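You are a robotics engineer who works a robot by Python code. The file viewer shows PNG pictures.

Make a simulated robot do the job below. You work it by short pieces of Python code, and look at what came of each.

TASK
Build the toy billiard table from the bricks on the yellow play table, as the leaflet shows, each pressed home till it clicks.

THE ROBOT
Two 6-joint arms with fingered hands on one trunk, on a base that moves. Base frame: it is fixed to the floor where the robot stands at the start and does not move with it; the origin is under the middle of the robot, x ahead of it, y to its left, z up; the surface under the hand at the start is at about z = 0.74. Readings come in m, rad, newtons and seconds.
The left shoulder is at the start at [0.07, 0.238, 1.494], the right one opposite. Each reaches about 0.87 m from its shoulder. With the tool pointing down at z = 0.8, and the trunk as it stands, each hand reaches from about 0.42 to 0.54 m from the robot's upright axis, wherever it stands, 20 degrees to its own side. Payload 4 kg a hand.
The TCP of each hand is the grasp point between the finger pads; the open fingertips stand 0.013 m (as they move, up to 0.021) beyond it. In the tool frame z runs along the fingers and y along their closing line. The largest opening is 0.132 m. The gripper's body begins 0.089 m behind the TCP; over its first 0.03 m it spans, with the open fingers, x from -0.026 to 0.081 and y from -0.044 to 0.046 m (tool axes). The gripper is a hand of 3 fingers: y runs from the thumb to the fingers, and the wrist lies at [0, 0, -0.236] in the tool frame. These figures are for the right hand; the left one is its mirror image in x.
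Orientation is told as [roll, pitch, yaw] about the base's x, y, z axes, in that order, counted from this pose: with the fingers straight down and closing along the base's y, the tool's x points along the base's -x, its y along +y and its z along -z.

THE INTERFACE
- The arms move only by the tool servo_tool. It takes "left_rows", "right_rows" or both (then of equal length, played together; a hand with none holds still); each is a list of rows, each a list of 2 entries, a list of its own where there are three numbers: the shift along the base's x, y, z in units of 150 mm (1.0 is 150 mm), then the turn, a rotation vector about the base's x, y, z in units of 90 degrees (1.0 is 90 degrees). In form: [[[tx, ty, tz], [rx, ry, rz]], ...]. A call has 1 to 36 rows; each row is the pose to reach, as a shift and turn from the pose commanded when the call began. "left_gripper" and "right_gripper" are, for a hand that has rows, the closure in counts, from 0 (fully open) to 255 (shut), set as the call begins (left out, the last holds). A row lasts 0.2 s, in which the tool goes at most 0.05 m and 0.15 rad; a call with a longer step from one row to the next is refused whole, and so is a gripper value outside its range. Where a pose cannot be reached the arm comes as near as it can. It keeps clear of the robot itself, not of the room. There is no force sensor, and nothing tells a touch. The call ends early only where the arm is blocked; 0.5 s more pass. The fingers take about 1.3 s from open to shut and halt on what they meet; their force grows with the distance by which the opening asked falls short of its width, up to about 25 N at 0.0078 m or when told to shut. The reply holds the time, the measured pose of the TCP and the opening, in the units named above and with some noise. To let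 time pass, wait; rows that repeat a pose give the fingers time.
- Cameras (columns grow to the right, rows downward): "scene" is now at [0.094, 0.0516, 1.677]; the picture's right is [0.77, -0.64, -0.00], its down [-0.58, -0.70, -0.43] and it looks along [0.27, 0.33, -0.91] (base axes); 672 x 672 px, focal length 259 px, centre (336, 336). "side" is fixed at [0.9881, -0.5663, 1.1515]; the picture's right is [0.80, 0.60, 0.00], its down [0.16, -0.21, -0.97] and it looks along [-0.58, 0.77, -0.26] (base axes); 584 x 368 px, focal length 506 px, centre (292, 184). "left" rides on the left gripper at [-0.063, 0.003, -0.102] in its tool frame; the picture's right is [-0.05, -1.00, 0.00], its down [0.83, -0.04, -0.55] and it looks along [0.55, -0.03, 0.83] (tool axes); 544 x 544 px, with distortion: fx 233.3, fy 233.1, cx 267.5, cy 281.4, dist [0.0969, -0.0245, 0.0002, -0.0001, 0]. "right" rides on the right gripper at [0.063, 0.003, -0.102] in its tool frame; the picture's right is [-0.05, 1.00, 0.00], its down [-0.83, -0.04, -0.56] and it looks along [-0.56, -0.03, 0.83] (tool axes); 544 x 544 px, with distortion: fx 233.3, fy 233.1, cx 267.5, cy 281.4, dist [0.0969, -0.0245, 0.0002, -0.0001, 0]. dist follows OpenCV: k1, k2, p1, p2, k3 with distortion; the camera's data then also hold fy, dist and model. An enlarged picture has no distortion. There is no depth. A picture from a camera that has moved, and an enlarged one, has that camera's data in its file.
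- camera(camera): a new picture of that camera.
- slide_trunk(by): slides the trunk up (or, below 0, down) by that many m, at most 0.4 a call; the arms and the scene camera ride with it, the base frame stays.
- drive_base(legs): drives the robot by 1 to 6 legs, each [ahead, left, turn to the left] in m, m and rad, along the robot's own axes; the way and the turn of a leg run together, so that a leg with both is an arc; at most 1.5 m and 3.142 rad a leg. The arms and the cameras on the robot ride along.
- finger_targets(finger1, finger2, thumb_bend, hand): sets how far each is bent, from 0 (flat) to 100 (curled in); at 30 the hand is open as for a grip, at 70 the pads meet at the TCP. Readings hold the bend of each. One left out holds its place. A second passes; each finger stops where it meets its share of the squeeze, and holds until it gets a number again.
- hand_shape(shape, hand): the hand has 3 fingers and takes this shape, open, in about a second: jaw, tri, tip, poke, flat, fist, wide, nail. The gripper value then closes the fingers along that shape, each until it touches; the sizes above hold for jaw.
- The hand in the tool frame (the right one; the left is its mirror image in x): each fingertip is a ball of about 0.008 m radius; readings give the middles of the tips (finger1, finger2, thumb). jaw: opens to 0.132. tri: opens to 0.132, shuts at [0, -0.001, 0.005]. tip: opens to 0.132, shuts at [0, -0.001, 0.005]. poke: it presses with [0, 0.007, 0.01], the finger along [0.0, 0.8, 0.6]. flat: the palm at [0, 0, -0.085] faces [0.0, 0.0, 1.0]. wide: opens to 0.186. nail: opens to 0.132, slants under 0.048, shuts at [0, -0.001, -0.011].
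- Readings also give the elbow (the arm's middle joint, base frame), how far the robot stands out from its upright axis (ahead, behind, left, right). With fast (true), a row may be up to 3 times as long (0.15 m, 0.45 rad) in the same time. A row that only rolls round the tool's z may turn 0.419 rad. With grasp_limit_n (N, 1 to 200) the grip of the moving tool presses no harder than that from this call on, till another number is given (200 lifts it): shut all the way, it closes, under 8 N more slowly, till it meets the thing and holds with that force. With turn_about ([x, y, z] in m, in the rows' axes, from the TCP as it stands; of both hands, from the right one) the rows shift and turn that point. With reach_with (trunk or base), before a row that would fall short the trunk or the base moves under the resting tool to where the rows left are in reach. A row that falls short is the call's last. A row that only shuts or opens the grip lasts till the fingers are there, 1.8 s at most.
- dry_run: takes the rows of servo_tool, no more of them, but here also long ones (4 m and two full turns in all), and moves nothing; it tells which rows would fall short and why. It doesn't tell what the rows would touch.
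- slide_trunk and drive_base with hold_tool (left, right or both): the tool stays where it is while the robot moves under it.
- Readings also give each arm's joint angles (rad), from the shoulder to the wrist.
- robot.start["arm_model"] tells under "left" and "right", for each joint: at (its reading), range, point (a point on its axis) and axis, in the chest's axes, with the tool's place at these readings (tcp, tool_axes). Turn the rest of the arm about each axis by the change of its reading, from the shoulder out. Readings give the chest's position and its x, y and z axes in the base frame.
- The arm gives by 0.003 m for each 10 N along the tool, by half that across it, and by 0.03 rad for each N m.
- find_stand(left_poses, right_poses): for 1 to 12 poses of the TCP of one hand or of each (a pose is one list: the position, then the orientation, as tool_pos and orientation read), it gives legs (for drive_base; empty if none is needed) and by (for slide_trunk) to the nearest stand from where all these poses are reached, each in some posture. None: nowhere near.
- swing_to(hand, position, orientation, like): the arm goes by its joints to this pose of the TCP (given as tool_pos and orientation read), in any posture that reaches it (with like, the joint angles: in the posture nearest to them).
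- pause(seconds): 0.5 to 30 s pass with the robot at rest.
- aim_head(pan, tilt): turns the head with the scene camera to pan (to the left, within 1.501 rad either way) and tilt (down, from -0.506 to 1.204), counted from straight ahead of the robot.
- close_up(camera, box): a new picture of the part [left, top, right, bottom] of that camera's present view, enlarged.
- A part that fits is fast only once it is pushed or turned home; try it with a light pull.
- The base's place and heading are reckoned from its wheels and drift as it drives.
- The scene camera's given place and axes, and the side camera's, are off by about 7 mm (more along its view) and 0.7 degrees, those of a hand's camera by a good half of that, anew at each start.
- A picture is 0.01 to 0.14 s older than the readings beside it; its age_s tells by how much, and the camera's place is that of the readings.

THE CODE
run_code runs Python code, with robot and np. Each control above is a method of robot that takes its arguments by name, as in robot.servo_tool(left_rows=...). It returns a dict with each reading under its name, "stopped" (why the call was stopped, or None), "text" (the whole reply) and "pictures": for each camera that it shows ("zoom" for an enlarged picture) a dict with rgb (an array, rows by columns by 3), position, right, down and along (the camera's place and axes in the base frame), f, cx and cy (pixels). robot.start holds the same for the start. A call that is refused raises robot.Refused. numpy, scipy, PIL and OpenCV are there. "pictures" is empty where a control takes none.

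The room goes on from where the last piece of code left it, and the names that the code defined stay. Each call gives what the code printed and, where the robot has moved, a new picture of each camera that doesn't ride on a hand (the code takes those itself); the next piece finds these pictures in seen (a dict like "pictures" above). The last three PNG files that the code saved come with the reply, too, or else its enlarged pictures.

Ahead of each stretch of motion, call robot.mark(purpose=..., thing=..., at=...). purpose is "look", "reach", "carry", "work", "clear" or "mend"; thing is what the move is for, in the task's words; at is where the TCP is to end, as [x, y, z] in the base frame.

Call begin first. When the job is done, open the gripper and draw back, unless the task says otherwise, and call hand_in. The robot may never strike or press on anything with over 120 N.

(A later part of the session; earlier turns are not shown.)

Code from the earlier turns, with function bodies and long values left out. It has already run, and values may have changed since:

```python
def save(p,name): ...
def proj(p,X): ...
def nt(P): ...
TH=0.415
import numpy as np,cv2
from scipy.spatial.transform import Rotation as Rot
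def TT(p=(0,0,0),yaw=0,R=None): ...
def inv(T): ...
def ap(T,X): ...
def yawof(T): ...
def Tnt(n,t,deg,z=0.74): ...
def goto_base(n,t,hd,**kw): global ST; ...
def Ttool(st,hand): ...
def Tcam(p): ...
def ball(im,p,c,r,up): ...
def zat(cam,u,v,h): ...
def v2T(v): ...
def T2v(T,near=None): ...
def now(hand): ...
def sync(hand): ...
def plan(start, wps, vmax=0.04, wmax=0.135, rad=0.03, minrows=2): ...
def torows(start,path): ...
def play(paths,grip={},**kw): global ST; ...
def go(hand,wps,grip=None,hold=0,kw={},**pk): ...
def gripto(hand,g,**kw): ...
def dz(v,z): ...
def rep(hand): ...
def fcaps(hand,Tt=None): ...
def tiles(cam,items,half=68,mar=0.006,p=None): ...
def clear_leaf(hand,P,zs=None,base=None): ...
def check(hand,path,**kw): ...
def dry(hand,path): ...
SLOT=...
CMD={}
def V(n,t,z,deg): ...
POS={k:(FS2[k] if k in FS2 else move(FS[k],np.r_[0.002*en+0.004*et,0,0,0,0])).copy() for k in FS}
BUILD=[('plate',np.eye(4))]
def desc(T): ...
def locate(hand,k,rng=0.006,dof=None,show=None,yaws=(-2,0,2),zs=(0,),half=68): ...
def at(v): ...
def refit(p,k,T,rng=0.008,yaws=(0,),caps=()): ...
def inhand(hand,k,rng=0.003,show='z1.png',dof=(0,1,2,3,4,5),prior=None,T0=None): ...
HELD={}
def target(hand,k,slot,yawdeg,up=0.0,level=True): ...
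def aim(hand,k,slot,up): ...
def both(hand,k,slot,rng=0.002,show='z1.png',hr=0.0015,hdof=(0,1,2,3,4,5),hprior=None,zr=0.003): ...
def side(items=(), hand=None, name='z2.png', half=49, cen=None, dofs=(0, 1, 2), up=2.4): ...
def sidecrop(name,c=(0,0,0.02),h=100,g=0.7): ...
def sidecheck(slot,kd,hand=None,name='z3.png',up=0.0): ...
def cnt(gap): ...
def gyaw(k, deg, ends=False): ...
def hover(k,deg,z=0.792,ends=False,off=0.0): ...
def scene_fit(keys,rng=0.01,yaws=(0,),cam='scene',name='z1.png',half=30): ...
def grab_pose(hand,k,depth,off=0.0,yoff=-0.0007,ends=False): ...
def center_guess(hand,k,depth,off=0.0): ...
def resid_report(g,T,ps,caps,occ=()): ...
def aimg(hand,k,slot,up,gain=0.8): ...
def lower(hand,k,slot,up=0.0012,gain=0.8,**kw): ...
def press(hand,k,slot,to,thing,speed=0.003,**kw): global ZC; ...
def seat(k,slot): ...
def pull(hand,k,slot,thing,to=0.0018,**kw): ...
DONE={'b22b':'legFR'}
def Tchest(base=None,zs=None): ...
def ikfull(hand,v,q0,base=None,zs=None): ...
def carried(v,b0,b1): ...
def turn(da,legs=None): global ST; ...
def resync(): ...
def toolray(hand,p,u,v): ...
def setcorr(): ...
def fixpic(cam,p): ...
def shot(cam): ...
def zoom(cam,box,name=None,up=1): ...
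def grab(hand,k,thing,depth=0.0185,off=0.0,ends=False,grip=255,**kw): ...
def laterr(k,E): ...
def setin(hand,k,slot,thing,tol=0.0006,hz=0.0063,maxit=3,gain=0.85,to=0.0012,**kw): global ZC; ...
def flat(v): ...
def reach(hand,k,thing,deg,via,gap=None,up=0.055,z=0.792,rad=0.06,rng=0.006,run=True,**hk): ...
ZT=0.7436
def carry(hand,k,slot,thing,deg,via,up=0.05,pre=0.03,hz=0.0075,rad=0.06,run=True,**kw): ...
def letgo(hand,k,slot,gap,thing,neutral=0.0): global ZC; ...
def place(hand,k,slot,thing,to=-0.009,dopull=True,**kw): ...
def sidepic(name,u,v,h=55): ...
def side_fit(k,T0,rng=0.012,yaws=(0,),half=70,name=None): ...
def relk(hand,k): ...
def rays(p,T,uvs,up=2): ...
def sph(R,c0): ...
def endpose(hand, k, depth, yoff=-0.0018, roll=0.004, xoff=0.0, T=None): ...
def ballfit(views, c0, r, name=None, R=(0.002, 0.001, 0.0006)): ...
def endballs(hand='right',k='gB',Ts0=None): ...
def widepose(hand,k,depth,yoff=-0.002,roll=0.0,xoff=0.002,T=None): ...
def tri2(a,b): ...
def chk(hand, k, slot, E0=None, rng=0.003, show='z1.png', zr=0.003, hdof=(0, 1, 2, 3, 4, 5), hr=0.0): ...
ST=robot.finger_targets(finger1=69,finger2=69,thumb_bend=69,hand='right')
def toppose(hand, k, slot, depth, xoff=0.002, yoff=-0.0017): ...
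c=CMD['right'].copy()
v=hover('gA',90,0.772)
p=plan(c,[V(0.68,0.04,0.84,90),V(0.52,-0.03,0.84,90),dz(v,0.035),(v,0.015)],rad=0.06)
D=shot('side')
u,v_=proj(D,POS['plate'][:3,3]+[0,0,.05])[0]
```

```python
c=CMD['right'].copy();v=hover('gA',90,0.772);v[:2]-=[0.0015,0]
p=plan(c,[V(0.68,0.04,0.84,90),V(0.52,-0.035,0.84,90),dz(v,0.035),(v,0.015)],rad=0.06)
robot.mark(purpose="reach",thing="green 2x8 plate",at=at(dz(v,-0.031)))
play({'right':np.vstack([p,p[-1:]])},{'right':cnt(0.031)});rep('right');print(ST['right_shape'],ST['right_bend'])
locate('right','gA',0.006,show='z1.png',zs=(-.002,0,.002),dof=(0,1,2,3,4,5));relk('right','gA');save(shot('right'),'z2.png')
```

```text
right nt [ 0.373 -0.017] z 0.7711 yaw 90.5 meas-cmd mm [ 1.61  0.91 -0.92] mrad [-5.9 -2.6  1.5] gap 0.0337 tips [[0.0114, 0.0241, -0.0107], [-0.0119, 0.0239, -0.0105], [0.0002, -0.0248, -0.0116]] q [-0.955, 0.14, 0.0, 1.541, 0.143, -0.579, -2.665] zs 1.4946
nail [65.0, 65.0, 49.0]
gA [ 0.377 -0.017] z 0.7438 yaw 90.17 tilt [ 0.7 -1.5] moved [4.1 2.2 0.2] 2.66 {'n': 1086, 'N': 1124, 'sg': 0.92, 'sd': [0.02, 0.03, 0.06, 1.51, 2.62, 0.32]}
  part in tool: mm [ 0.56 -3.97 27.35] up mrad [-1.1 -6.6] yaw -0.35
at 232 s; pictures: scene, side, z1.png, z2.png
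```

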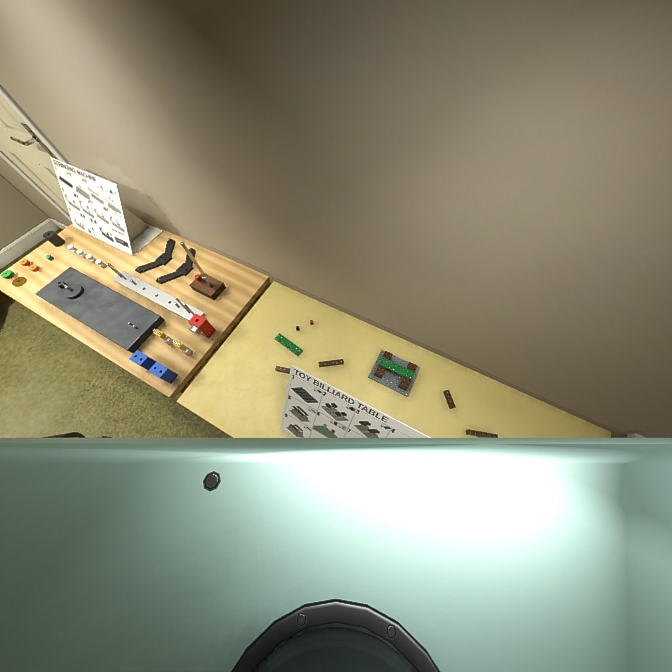

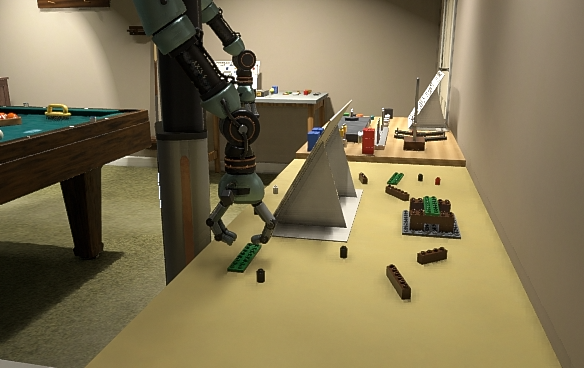

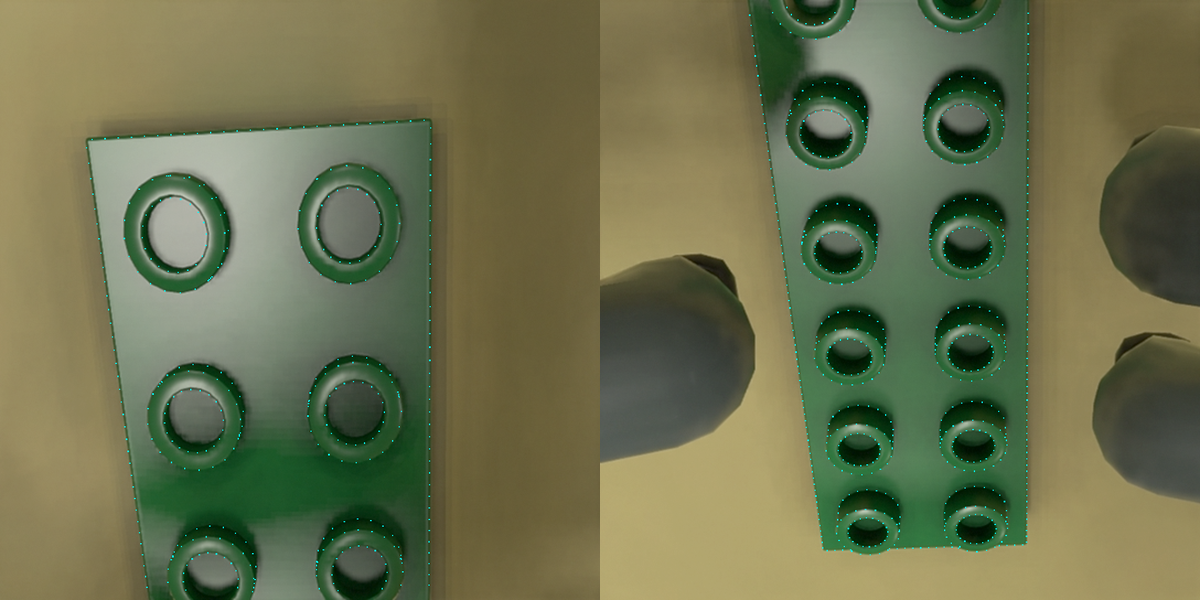

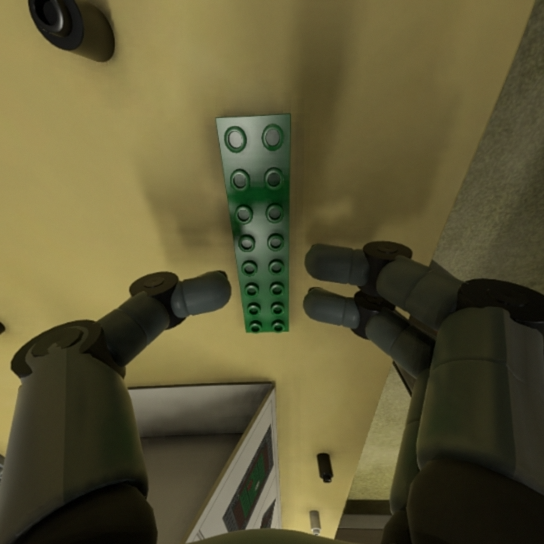

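```python
def nailpick(hand,k,depth=-0.0029,xoff=0.002,yoff=-0.0017,lo=-0.0037,hi=-0.0024):
    v=widepose(hand,k,depth,xoff=xoff,yoff=yoff);robot.mark(purpose="reach",thing="green 2x8 plate",at=at(v))
    go(hand,[(dz(v,0.012),0.008),(v,0.005)],rad=0.004,hold=1)
    for i in range(3):
        locate(hand,k,0.003,show=None,zs=(-.002,0,.002),dof=(0,1,2,3,4,5));H=relk(hand,k)
        if lo<H[2,3]<hi and abs(H[1,2])<0.012 and abs(H[0,3]-xoff)<0.0015:break
        v=widepose(hand,k,depth,xoff=xoff,yoff=yoff);c=CMD[hand];go(hand,[(c+0.85*(v-c),0.003)],hold=1)
    else:return False
    gripto(hand,255,grasp_limit_n=8);rep(hand)
    locate(hand,k,0.003,show=None,zs=(-.001,0,.001),dof=(0,1,2,3,4,5));HELD[hand]=relk(hand,k)
    return True
if nailpick('right','gA'):
    v=dz(CMD['right'],0.010);robot.mark(purpose="carry",thing="green 2x8 plate",at=at(v))
    go('right',[(v,0.005)],hold=1);rep('right');inhand('right','gA',rng=0.002,show='z1.png')
D=shot('side');u,v_=proj(D,POS['gA'][:3,3])[0];sidepic('z3.png',u,v_-12,49);
```

```text
gA [ 0.376  -0.0183] z 0.7436 yaw 90.16 tilt [-0.3  0.1] moved [-0.4 -1.5 -0.2] 2.83 {'n': 1055, 'N': 1098, 'sg': 0.73, 'sd': [0.02, 0.02, 0.03, 0.94, 1.71, 0.24]}
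  part in tool: mm [ 1.61 -1.83 -2.81] up mrad [3.6 0.3] yaw 0.06
right nt [ 0.374 -0.017] z 0.7412 yaw 90.1 meas-cmd mm [ 1.3  -0.87 -0.6 ] mrad [-6.1  2.5  0.4] gap 0.0235 tips [[0.0116, 0.019, -0.0113], [-0.0122, 0.019, -0.0113], [0.0009, -0.0226, -0.012]] q [-0.862, 0.122, 0.0, 1.393, 0.154, -0.534, -2.691] zs 1.4946
gA [ 0.3763 -0.0184] z 0.7439 yaw 90.13 tilt [-4.7  3. ] moved [ 0.3 -0.   0.3] 2.72 {'n': 1012, 'N': 1056, 'sg': 0.56, 'sd': [0.01, 0.01, 0.03, 0.75, 1.37, 0.19]}
  part in tool: mm [ 1.92 -2.01 -2.68] up mrad [0.5 5.1] yaw 0.02
right nt [ 0.375 -0.015] z 0.7492 yaw 90.1 meas-cmd mm [ 1.38  0.6  -2.54] mrad [-5.3  1.4  0.4] gap 0.023 tips [[0.0116, 0.0192, -0.0097], [-0.0116, 0.0192, -0.0104], [0.0009, -0.0226, -0.012]] q [-0.89, 0.129, 0.0, 1.443, 0.15, -0.557, -2.679] zs 1.4946
in hand gA pos mm [ 1.9  -2.08 -2.33] up in tool mrad [ 4.8 16.9] yaw 0.02 2.7 {'n': 1266, 'N': 1318, 'sg': 0.69, 'sd': [0.01, 0.01, 0.02, 0.77, 1.43, 0.2]} | world [ 0.3771 -0.0171] z 0.7516 yaw 90.13 tilt [-15.7  -2.4]
at 237 s; pictures: scene, side, z1.png, z3.png
```

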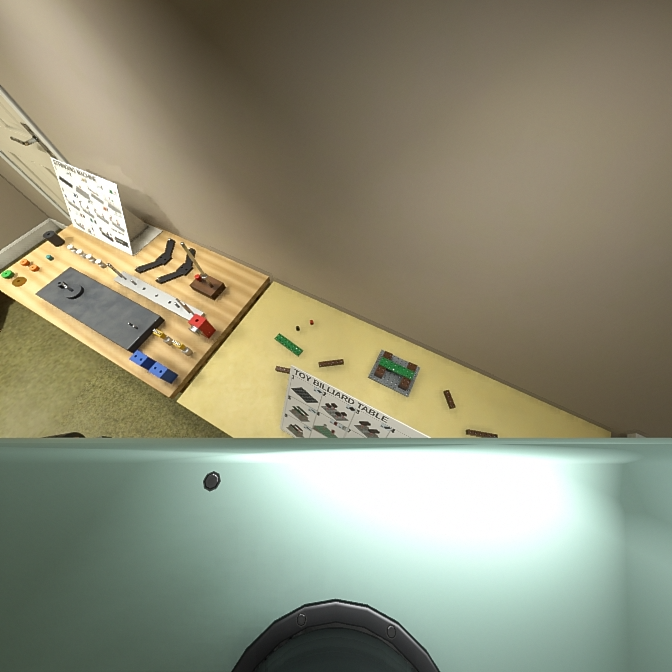

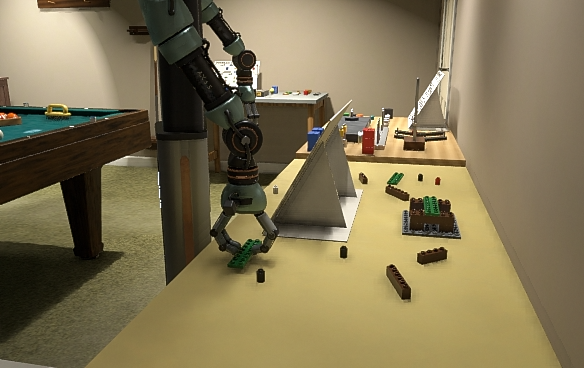

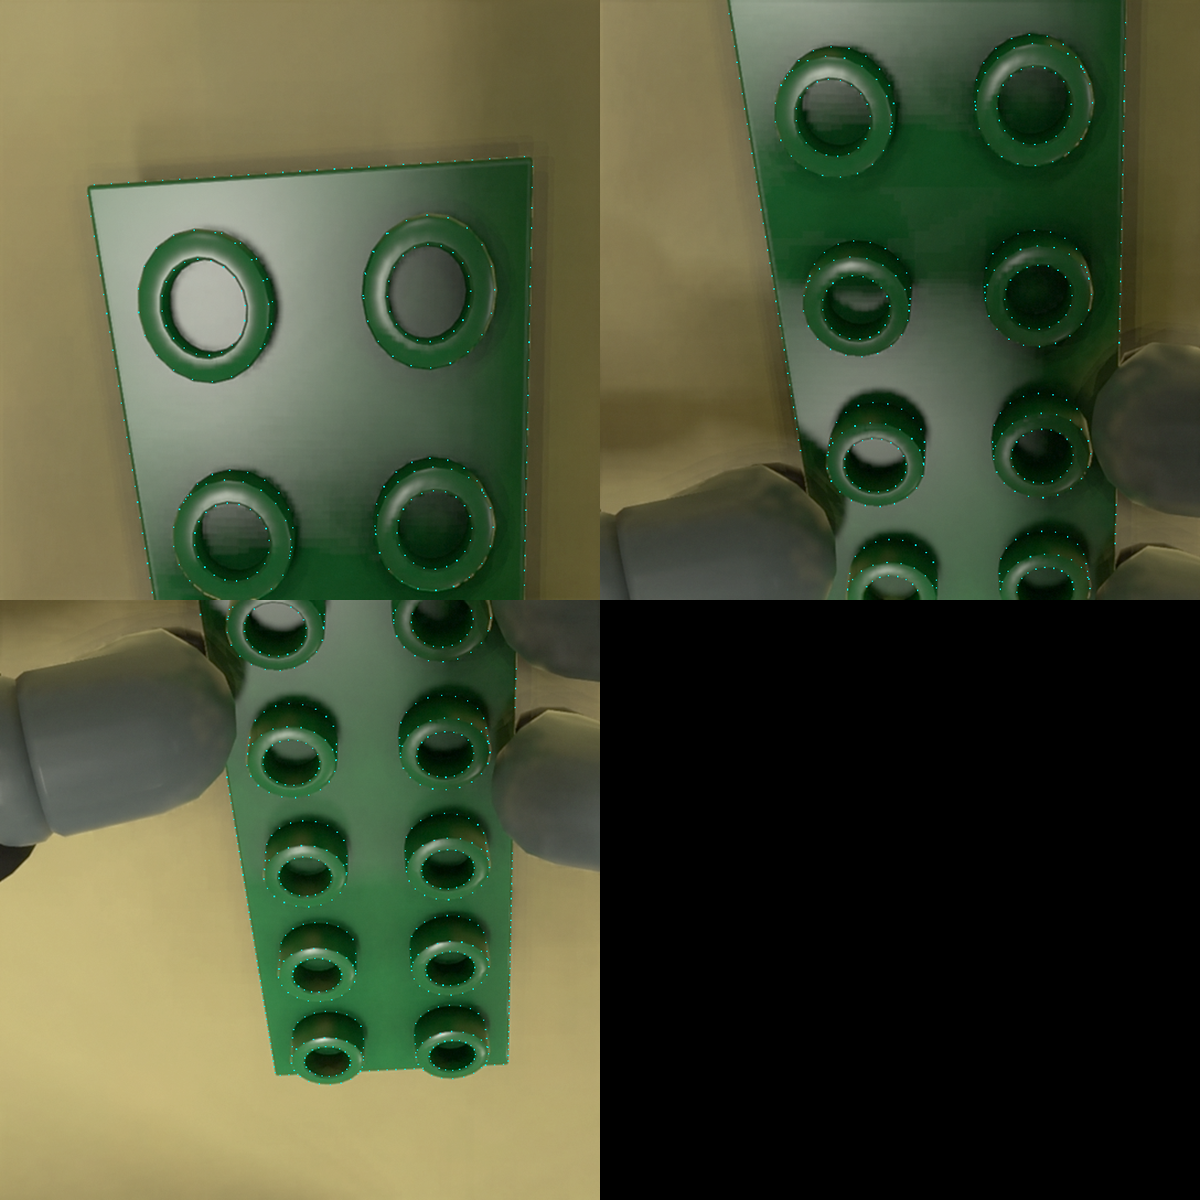

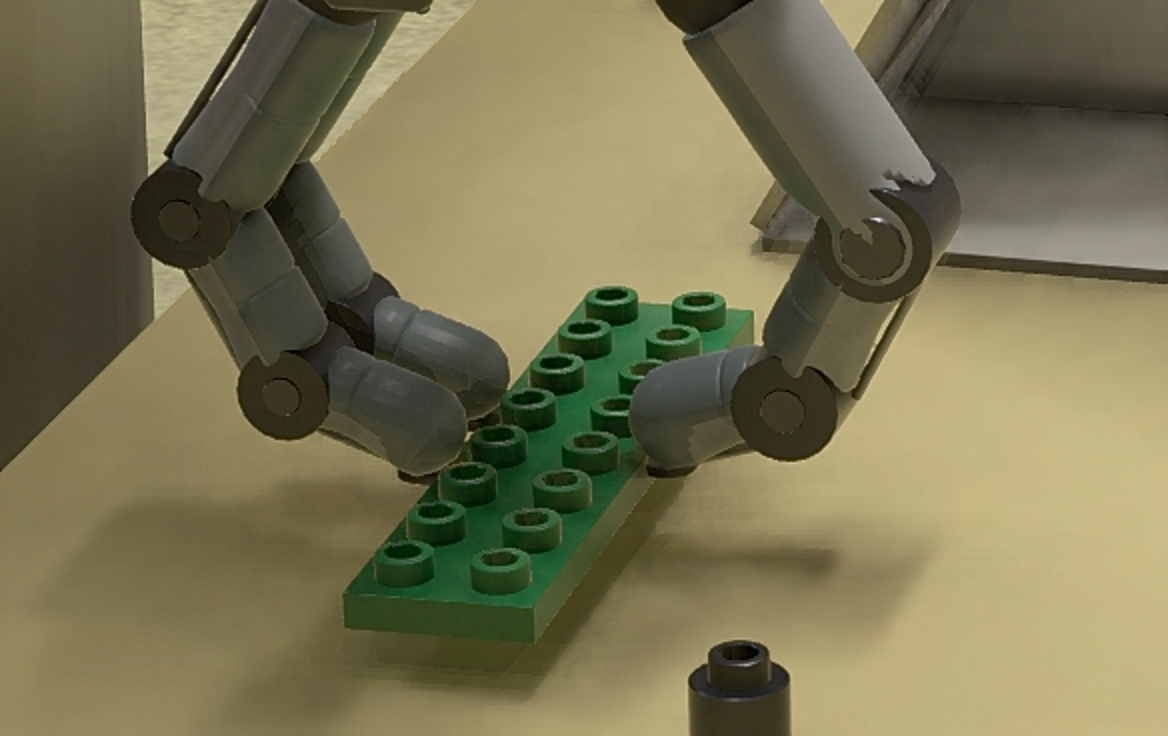

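```python
def tiltE(slot,inner,al,dy=0.0):
    s=np.sign(SLOT[slot][1,3]);return TT([0,s*dy,inner-0.0157*np.sin(al)],R=Rot.from_rotvec([-s*al,0,0]).as_matrix())
def targetE(hand,slot,E,deg):
    B=POS['plate']@SLOT[slot]@E;want=TH+np.radians(deg);best=None
    for a in (0,np.pi):
        v=T2v(B@TT(yaw=a)@inv(HELD[hand]),want)
        if best is None or abs(v[5]-want)<abs(best[5]-want):best=v
    return best
def aimE(hand,slot,E,gain=0.85):
    m=T2v(now(hand),CMD[hand][5]);d=targetE(hand,slot,E,np.degrees(m[5]-TH))-m;o=gain*d;o[2]=d[2];return CMD[hand]+o
def wrist(path): return np.array([ap(v2T(v),[0,0,-.2364])-[0,0,.2364] for v in path])
POS['plate']=TT([*POS['plate'][:2,3],ZT],yawof(POS['plate']))
c=CMD['right'].copy();v=targetE('right','gN',tiltE('gN',0.0105,0.07),90);v[:2]-=[0.002,0.0003];print(nt(v),v)
p=plan(c,[(dz(flat(c),0.05),0.018),V(0.53,-0.04,0.83,90),V(0.67,0.03,0.835,90),dz(v,0.028),(v,0.009)],rad=0.05,vmax=0.038,wmax=0.12);check('right',wrist(p));check('right',wrist([dz(v,-0.022)]));check('right',[dz(v,-.015)]);dry('right',p)
```

```text
[0.708 0.267] [ 0.54051811  0.53005178  0.79535669 -0.05308674  0.00481891  1.99145623]
check right rows 21 ik err 0.000 arm clr 0.049 hand clr 0.047 qmin [-1.01 -0.11  1.13] qmax [0.05 0.51 1.76]
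check right rows 1 ik err 0.000 arm clr 0.045 hand clr 0.100 qmin [ 0.09 -0.09  1.  ] qmax [ 0.09 -0.09  1.  ]
check right rows 1 ik err 0.000 arm clr 0.053 hand clr 0.112 qmin [ 0.11 -0.08  1.  ] qmax [ 0.11 -0.08  1.  ]
every row is in reach
right fingertips at the last pose, as now bent (base frame): [[0.529, 0.511, 0.804], [0.52, 0.533, 0.804], [0.563, 0.539, 0.808]]
at 237 s; pictures: scene, side
```

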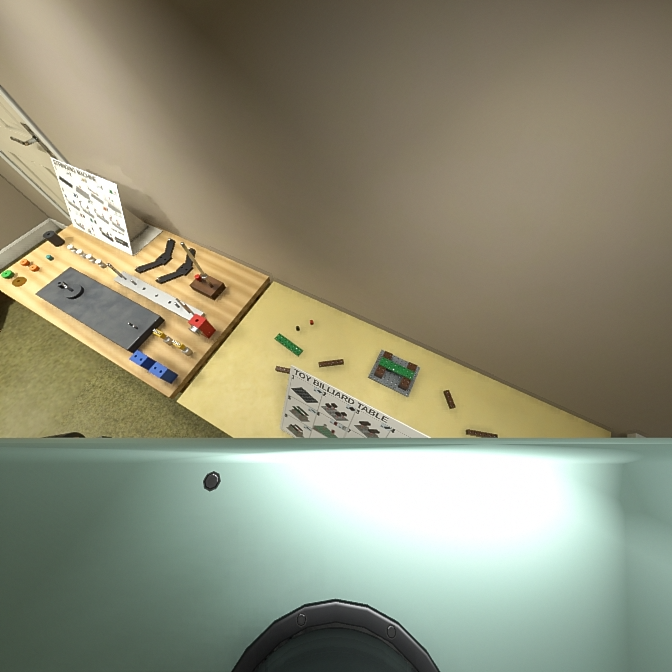

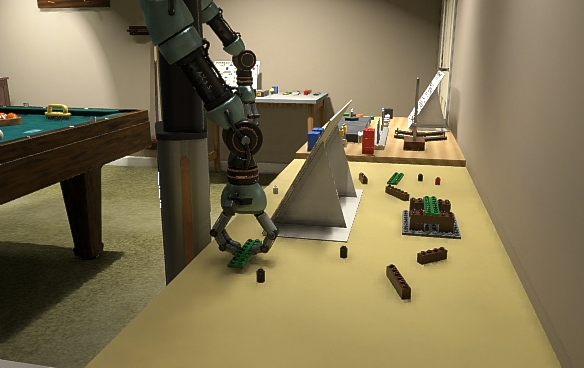

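```python
robot.mark(purpose="carry",thing="green 2x8 plate",at=at(dz(v,-0.005)))
play({'right':np.vstack([p,p[-1:]])});rep('right')
E=both('right','gA','gN',rng=0.005)
D=shot('side');u,v_=proj(D,ap(POS['plate'],[0,.02,.05]))[0];sidepic('z3.png',u,v_,49);
```

```text
right nt [0.709 0.267] z 0.7946 yaw 90.2 meas-cmd mm [ 1.07  0.19 -0.8 ] mrad [-2.6  1.1 -2.5] gap 0.023 tips [[0.0116, 0.0192, -0.0097], [-0.012, 0.0189, -0.0118], [0.0009, -0.0226, -0.012]] q [0.054, -0.099, 0.0, 1.129, -0.143, -1.14, -2.594] zs 1.4939
plate [0.7439 0.2657] z 0.7434 yaw 90.32 tilt [1.8 1.9] moved [-0.48  0.36 -0.23] 1920 2011 0.57 | held [ 2.15 -2.09 -2.1 ] slip [ 0.24 -0.01  0.23] 1281 1315 0.69 [0.01, 0.01, 0.02, 0.76, 1.38, 0.2]
  >>> part in slot frame: xyz mm [-0.62  0.69  8.56] yaw -0.01 tilt mrad [ 5.2 73.6]  tool meas-cmd [ 1.07  0.19 -0.8  -2.6   1.12 -2.48]
at 242 s; pictures: scene, side, z1.png, z3.png
```

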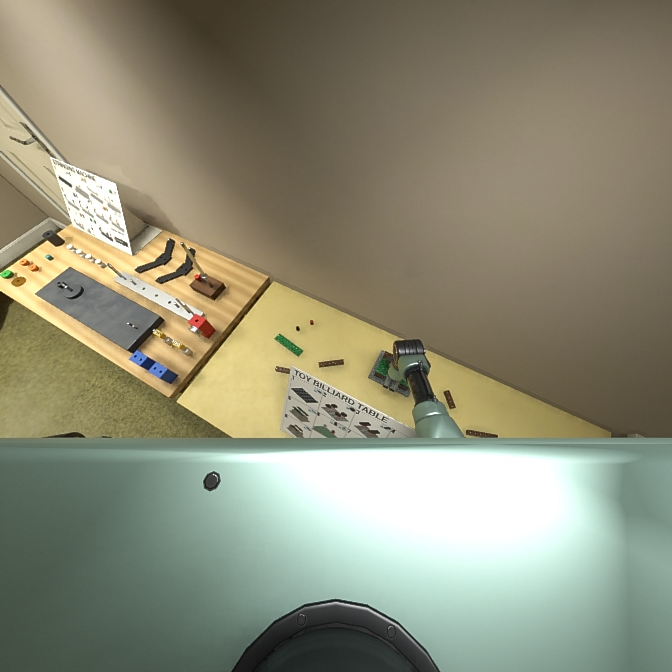

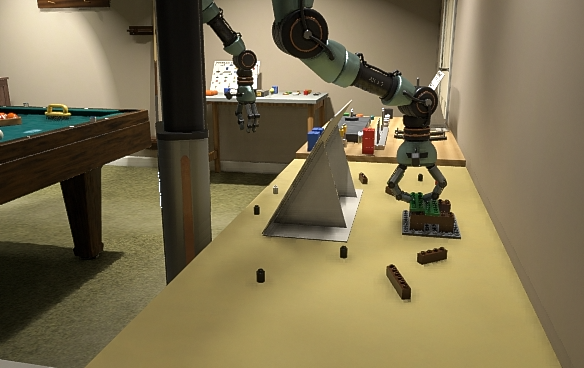

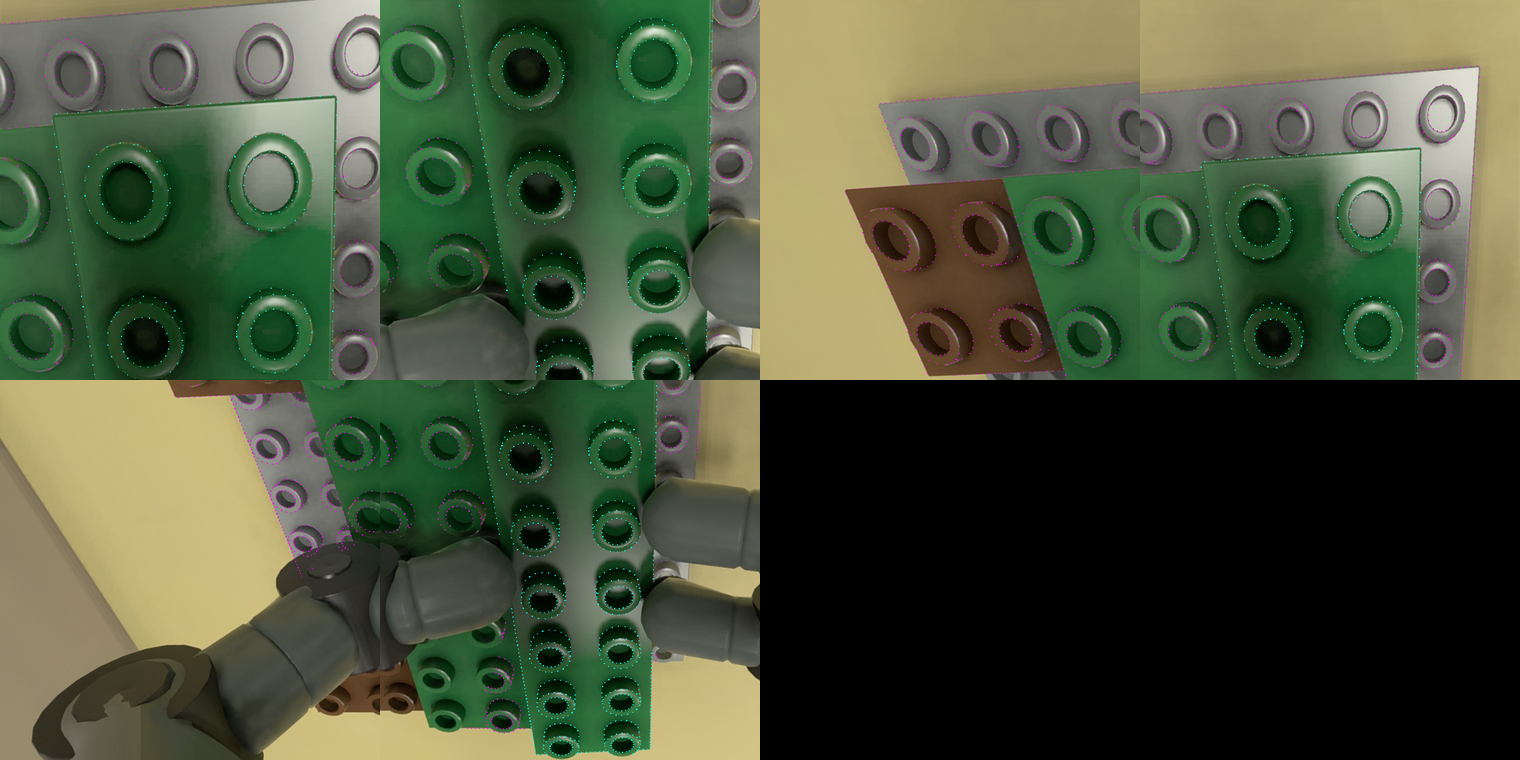

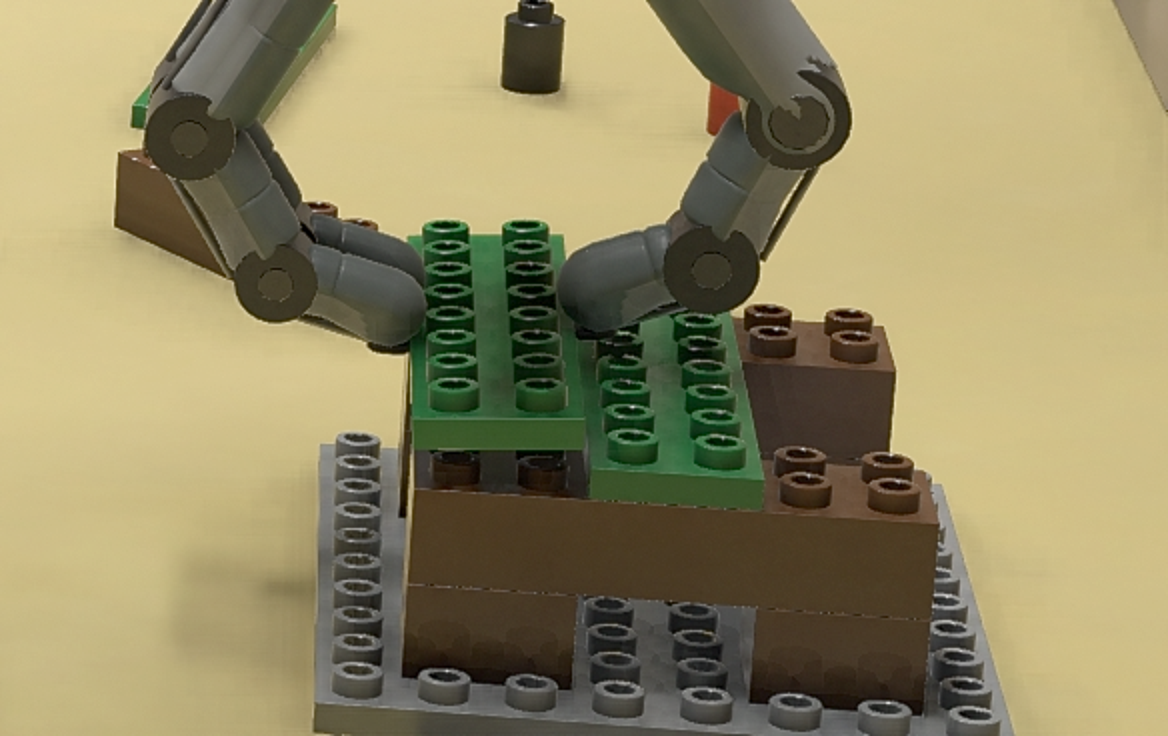

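```python
v=aimE('right','gN',tiltE('gN',0.0066,0.08));print((v-CMD['right'])*1e3)
robot.mark(purpose="carry",thing="green 2x8 plate",at=at(v))
go('right',[(dz(v,0.002),0.001),(v,0.0015)],rad=0.0003,hold=2,kw=dict(grasp_limit_n=3));rep('right')
E=both('right','gA','gN',rng=0.003);print('inner edge %.2f outer %.2f'%((E[2,3]+.0157*abs(E[1,2]))*1e3,(E[2,3]-.0157*abs(E[1,2]))*1e3))
D=shot('side');u,v_=proj(D,ap(POS['plate'],[0,.02,.05]))[0];sidepic('z3.png',u,v_,49);
```

```text
[ 0.32450538  0.7231502  -3.21417793 -5.39291712 -4.39533655  0.22064018]
right nt [0.709 0.267] z 0.7914 yaw 90.2 meas-cmd mm [ 0.86 -1.04 -0.77] mrad [-5.6  1.7 -2.5] gap 0.0236 tips [[0.0119, 0.019, -0.0109], [-0.012, 0.0189, -0.0118], [0.0009, -0.0226, -0.012]] q [0.054, -0.099, 0.0, 1.117, -0.147, -1.119, -2.59] zs 1.4939
plate [0.7437 0.2648] z 0.7434 yaw 90.33 tilt [1.2 1.6] moved [ 0.2  -0.85  0.  ] 1895 1996 0.55 | held [ 2.23 -2.66 -2.34] slip [ 0.09 -0.57 -0.24] 1289 1324 0.66 [0.01, 0.01, 0.02, 0.72, 1.31, 0.2]
  >>> part in slot frame: xyz mm [-0.33  0.05  5.67] yaw 0.00 tilt mrad [20.1 90.5]  tool meas-cmd [ 0.86 -1.04 -0.77 -5.62  1.7  -2.52]
inner edge 7.09 outer 4.25
at 244 s; pictures: scene, side, z1.png, z3.png
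```

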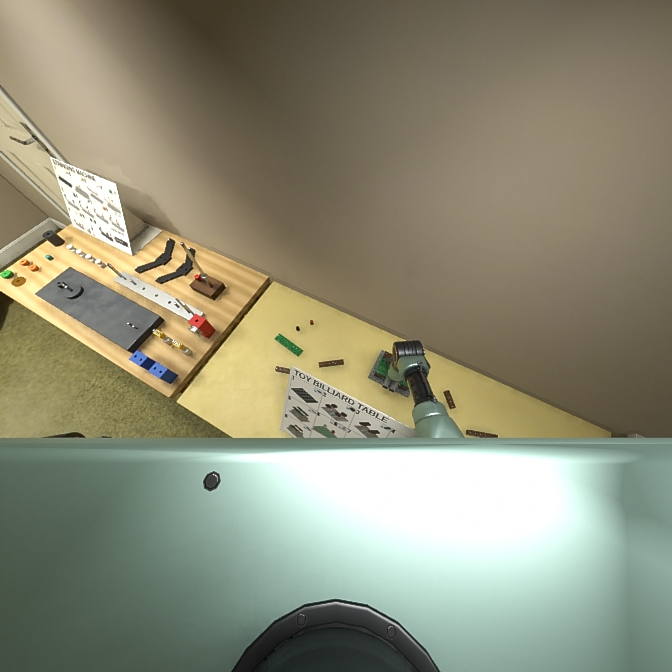

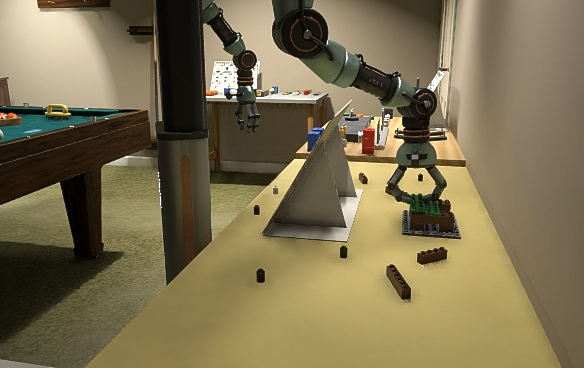

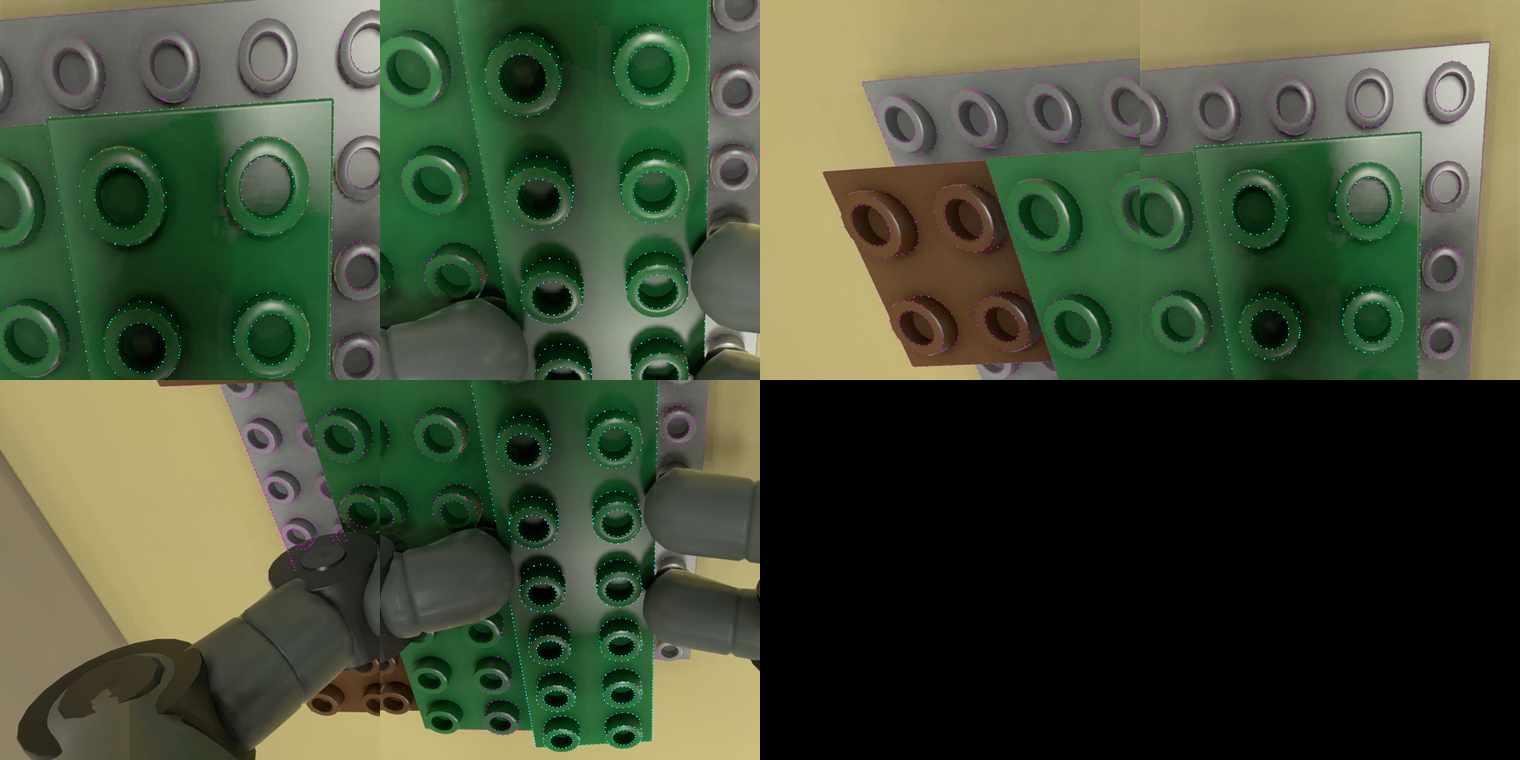

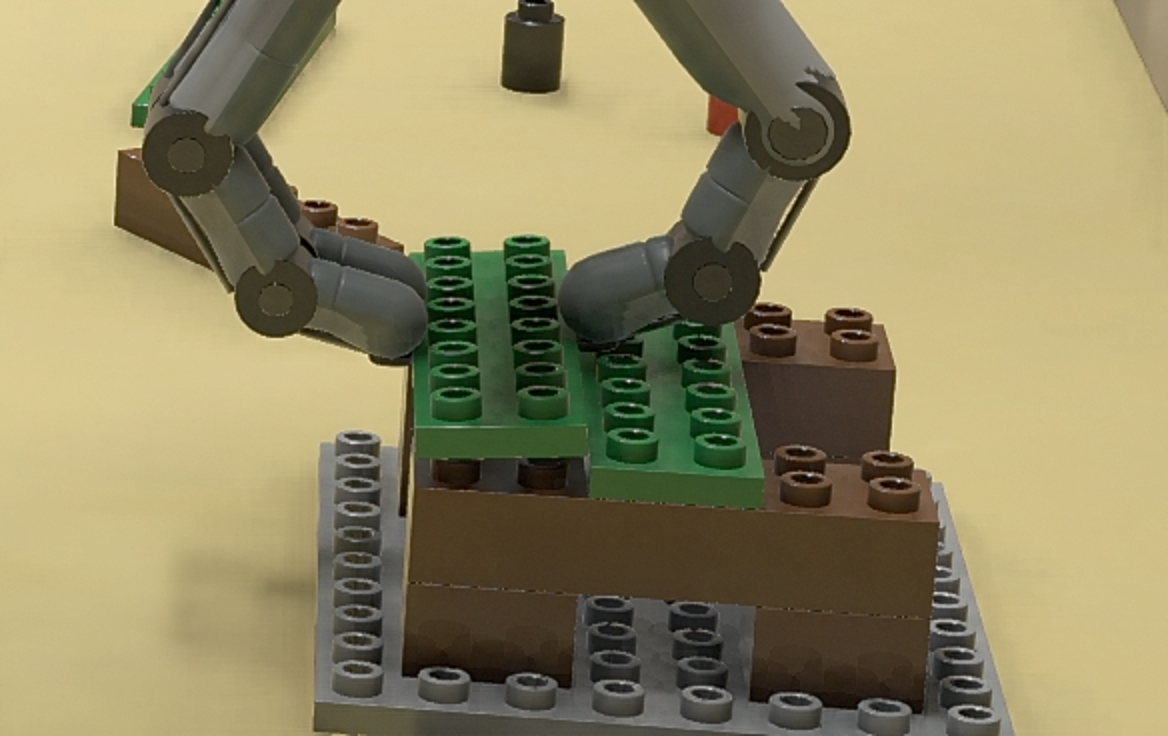

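```python
c=CMD['right'].copy();v=dz(flat(c),0.028);robot.mark(purpose="work",thing="green 2x8 plate",at=at(dz(c,0.008)))
p=plan(c,[(dz(c,0.004),0.003),(v,0.012)],rad=0.001)
play({'right':np.vstack([c[None],p])},{'right':cnt(0.029)})
ST=robot.finger_targets(finger1=70,finger2=70,thumb_bend=70,hand='right');rep('right');print(ST['right_shape'],ST['right_bend'])
E=chk('right','gA','gN',E0=TT([0,0,.004]),rng=0.006,hr=0.002)
D=shot('side');u,v_=proj(D,ap(POS['plate'],[0,.02,.055]))[0];sidepic('z3.png',u,v_,49);
```

```text
right nt [0.711 0.266] z 0.8193 yaw 90.2 meas-cmd mm [ 2.5  -0.59 -0.87] mrad [-2.6 -4.1 -3. ] gap 0.0294 tips [[0.0118, 0.0204, -0.0077], [-0.0125, 0.0212, -0.0067], [0.0, -0.0229, -0.0057]] q [0.049, -0.089, 0.0, 1.225, -0.091, -1.269, -2.621] zs 1.4939
fingers [66.0, 66.0, 56.0]
plate [0.7452 0.2651] z 0.7434 yaw 90.34 tilt [2.2 0.5] moved [1.31 0.83 0.03] 2278 2411 0.52 | part in tool [ 1.63 -2.41 27.21] 1083 1115 0.72 [0.02, 0.02, 0.04, 1.14, 2.01, 0.25]
  >>> part in slot frame: xyz mm [-0.05 -0.03  3.79] yaw -0.01 tilt mrad [ 1.  11.3]  tool meas-cmd [ 2.5  -0.59 -0.87 -2.58 -4.12 -2.98]
at 247 s; pictures: scene, side, z1.png, z3.png
```

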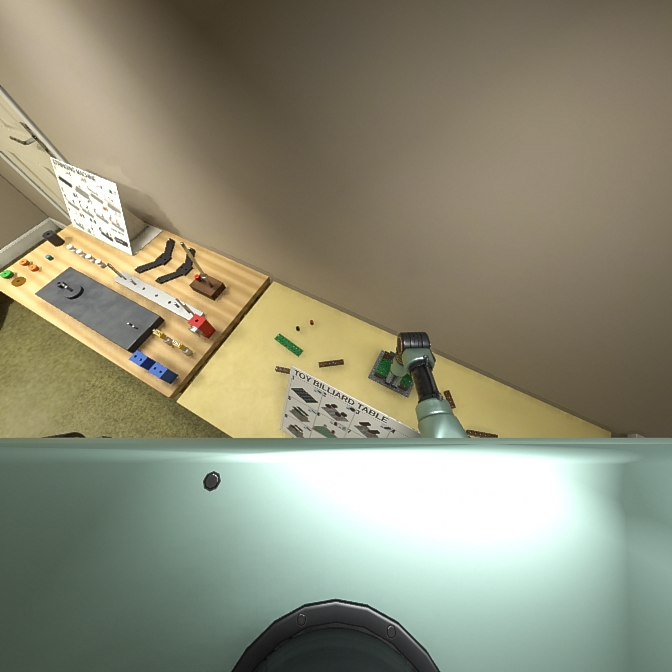

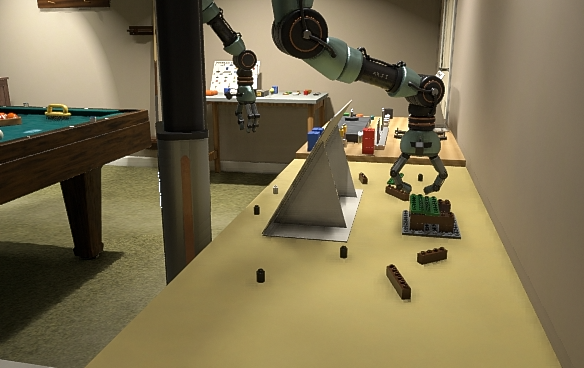

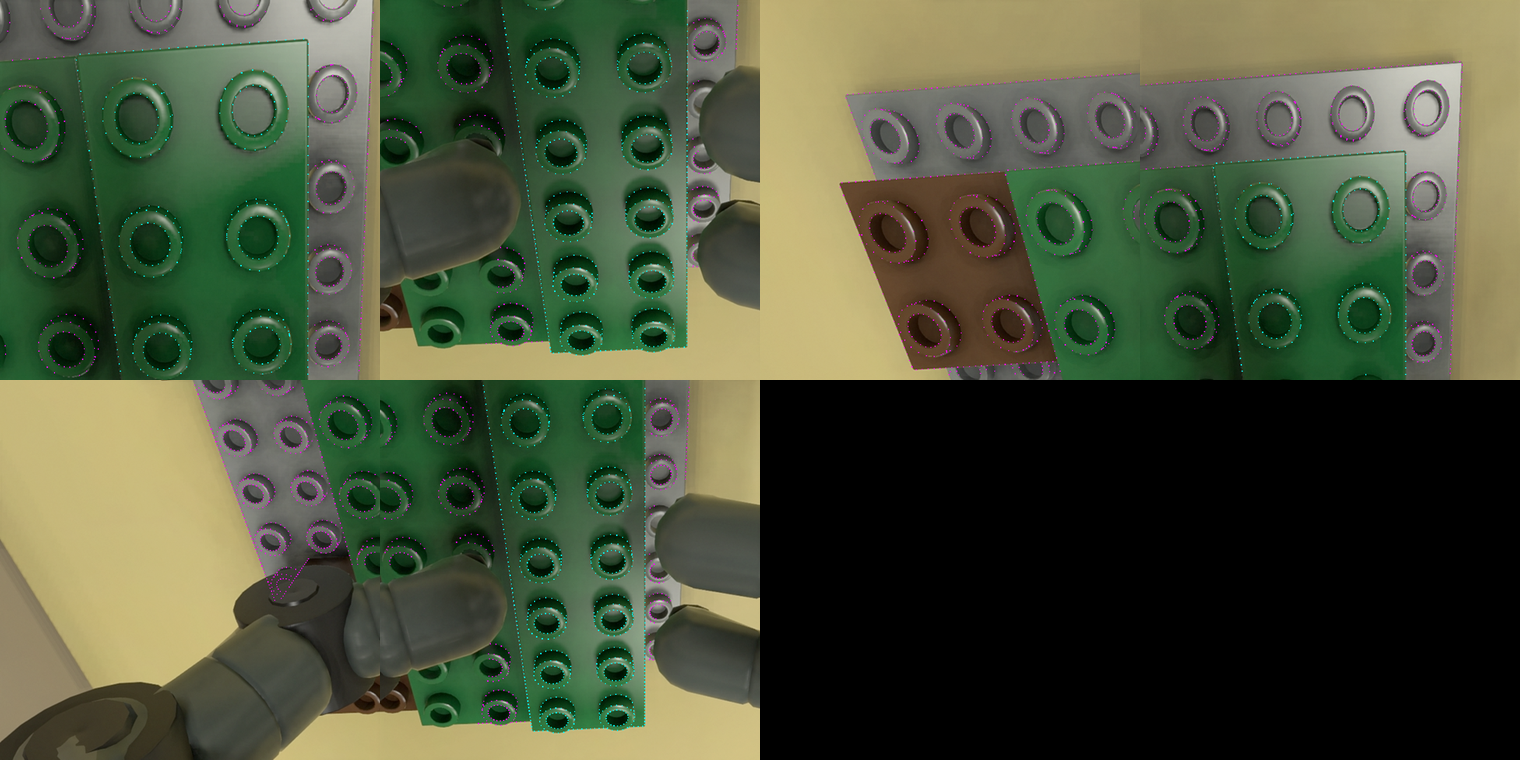

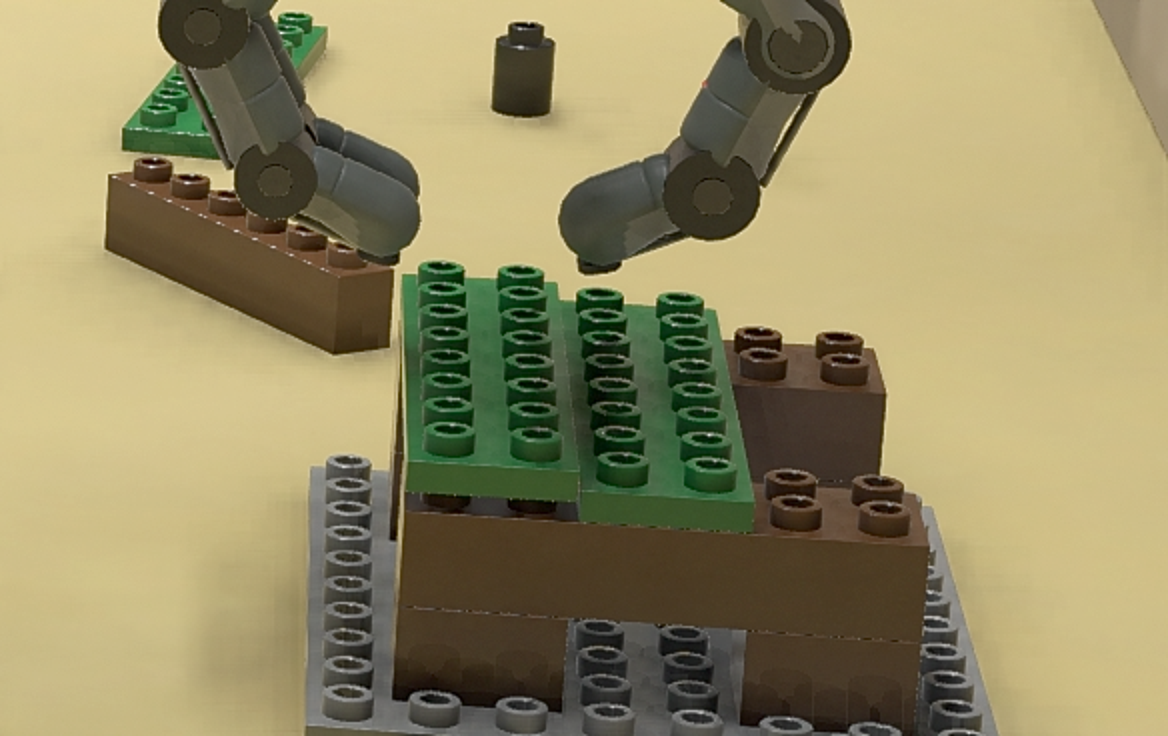

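```python
v=toppose('right','gA','gN',0.002);c=CMD['right'].copy();print((v-c)*1e3)
robot.mark(purpose="work",thing="green 2x8 plate",at=at(v))
a=v.copy();a[2]=c[2]
play({'right':a[None]},grasp_limit_n=200)
ST=robot.finger_targets(finger1=70,finger2=70,thumb_bend=70,hand='right');rep('right');print(ST['right_bend'])
if ST['right_finger_gap']<0.012:
    go('right',[(dz(v,0.023),0.002),(v,0.004)],rad=0.001,hold=1);rep('right')
    E=chk('right','gA','gN',rng=0.004)
D=shot('side');u,v_=proj(D,ap(POS['plate'],[0,.02,.05]))[0];sidepic('z3.png',u,v_,49);
```

```text
[  0.46568026   0.77850079 -28.99595044   4.7302332    4.60998976
   3.05539048]
right nt [0.712 0.268] z 0.8198 yaw 90.6 meas-cmd mm [ 2.64  0.47 -0.34] mrad [ 0.4 -1.7  2. ] gap 0.0058 tips [[0.0121, 0.008, 0.0057], [-0.0123, 0.008, 0.0048], [-0.0001, -0.0094, 0.0039]] q [0.059, -0.087, 0.0, 1.213, -0.091, -1.278, -2.628] zs 1.4939
[70.0, 70.0, 70.0]
right nt [0.712 0.269] z 0.8077 yaw 90.6 meas-cmd mm [ 2.3   1.33 16.51] mrad [-11.8  -5.1   0.8] gap 0.004 tips [[0.012, 0.0082, 0.0042], [-0.012, 0.0089, 0.0037], [-0.0001, -0.0065, 0.0028]] q [0.094, -0.084, 0.0, 1.126, -0.093, -1.218, -2.621] zs 1.4939
plate [0.7441 0.2658] z 0.7427 yaw 90.19 tilt [2.1 0.8] moved [-1.31  0.19 -0.7 ] 2101 2218 0.56 | part in tool [ 3.07  0.2  20.17] 538 552 0.73 [0.04, 0.02, 0.05, 1.71, 3.87, 0.4]
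  >>> part in slot frame: xyz mm [-0.03  0.02 -0.09] yaw 0.01 tilt mrad [0.5 2.2]  tool meas-cmd [  2.3    1.33  16.51 -11.85  -5.13   0.84]
at 252 s; pictures: scene, side, z1.png, z3.png
```

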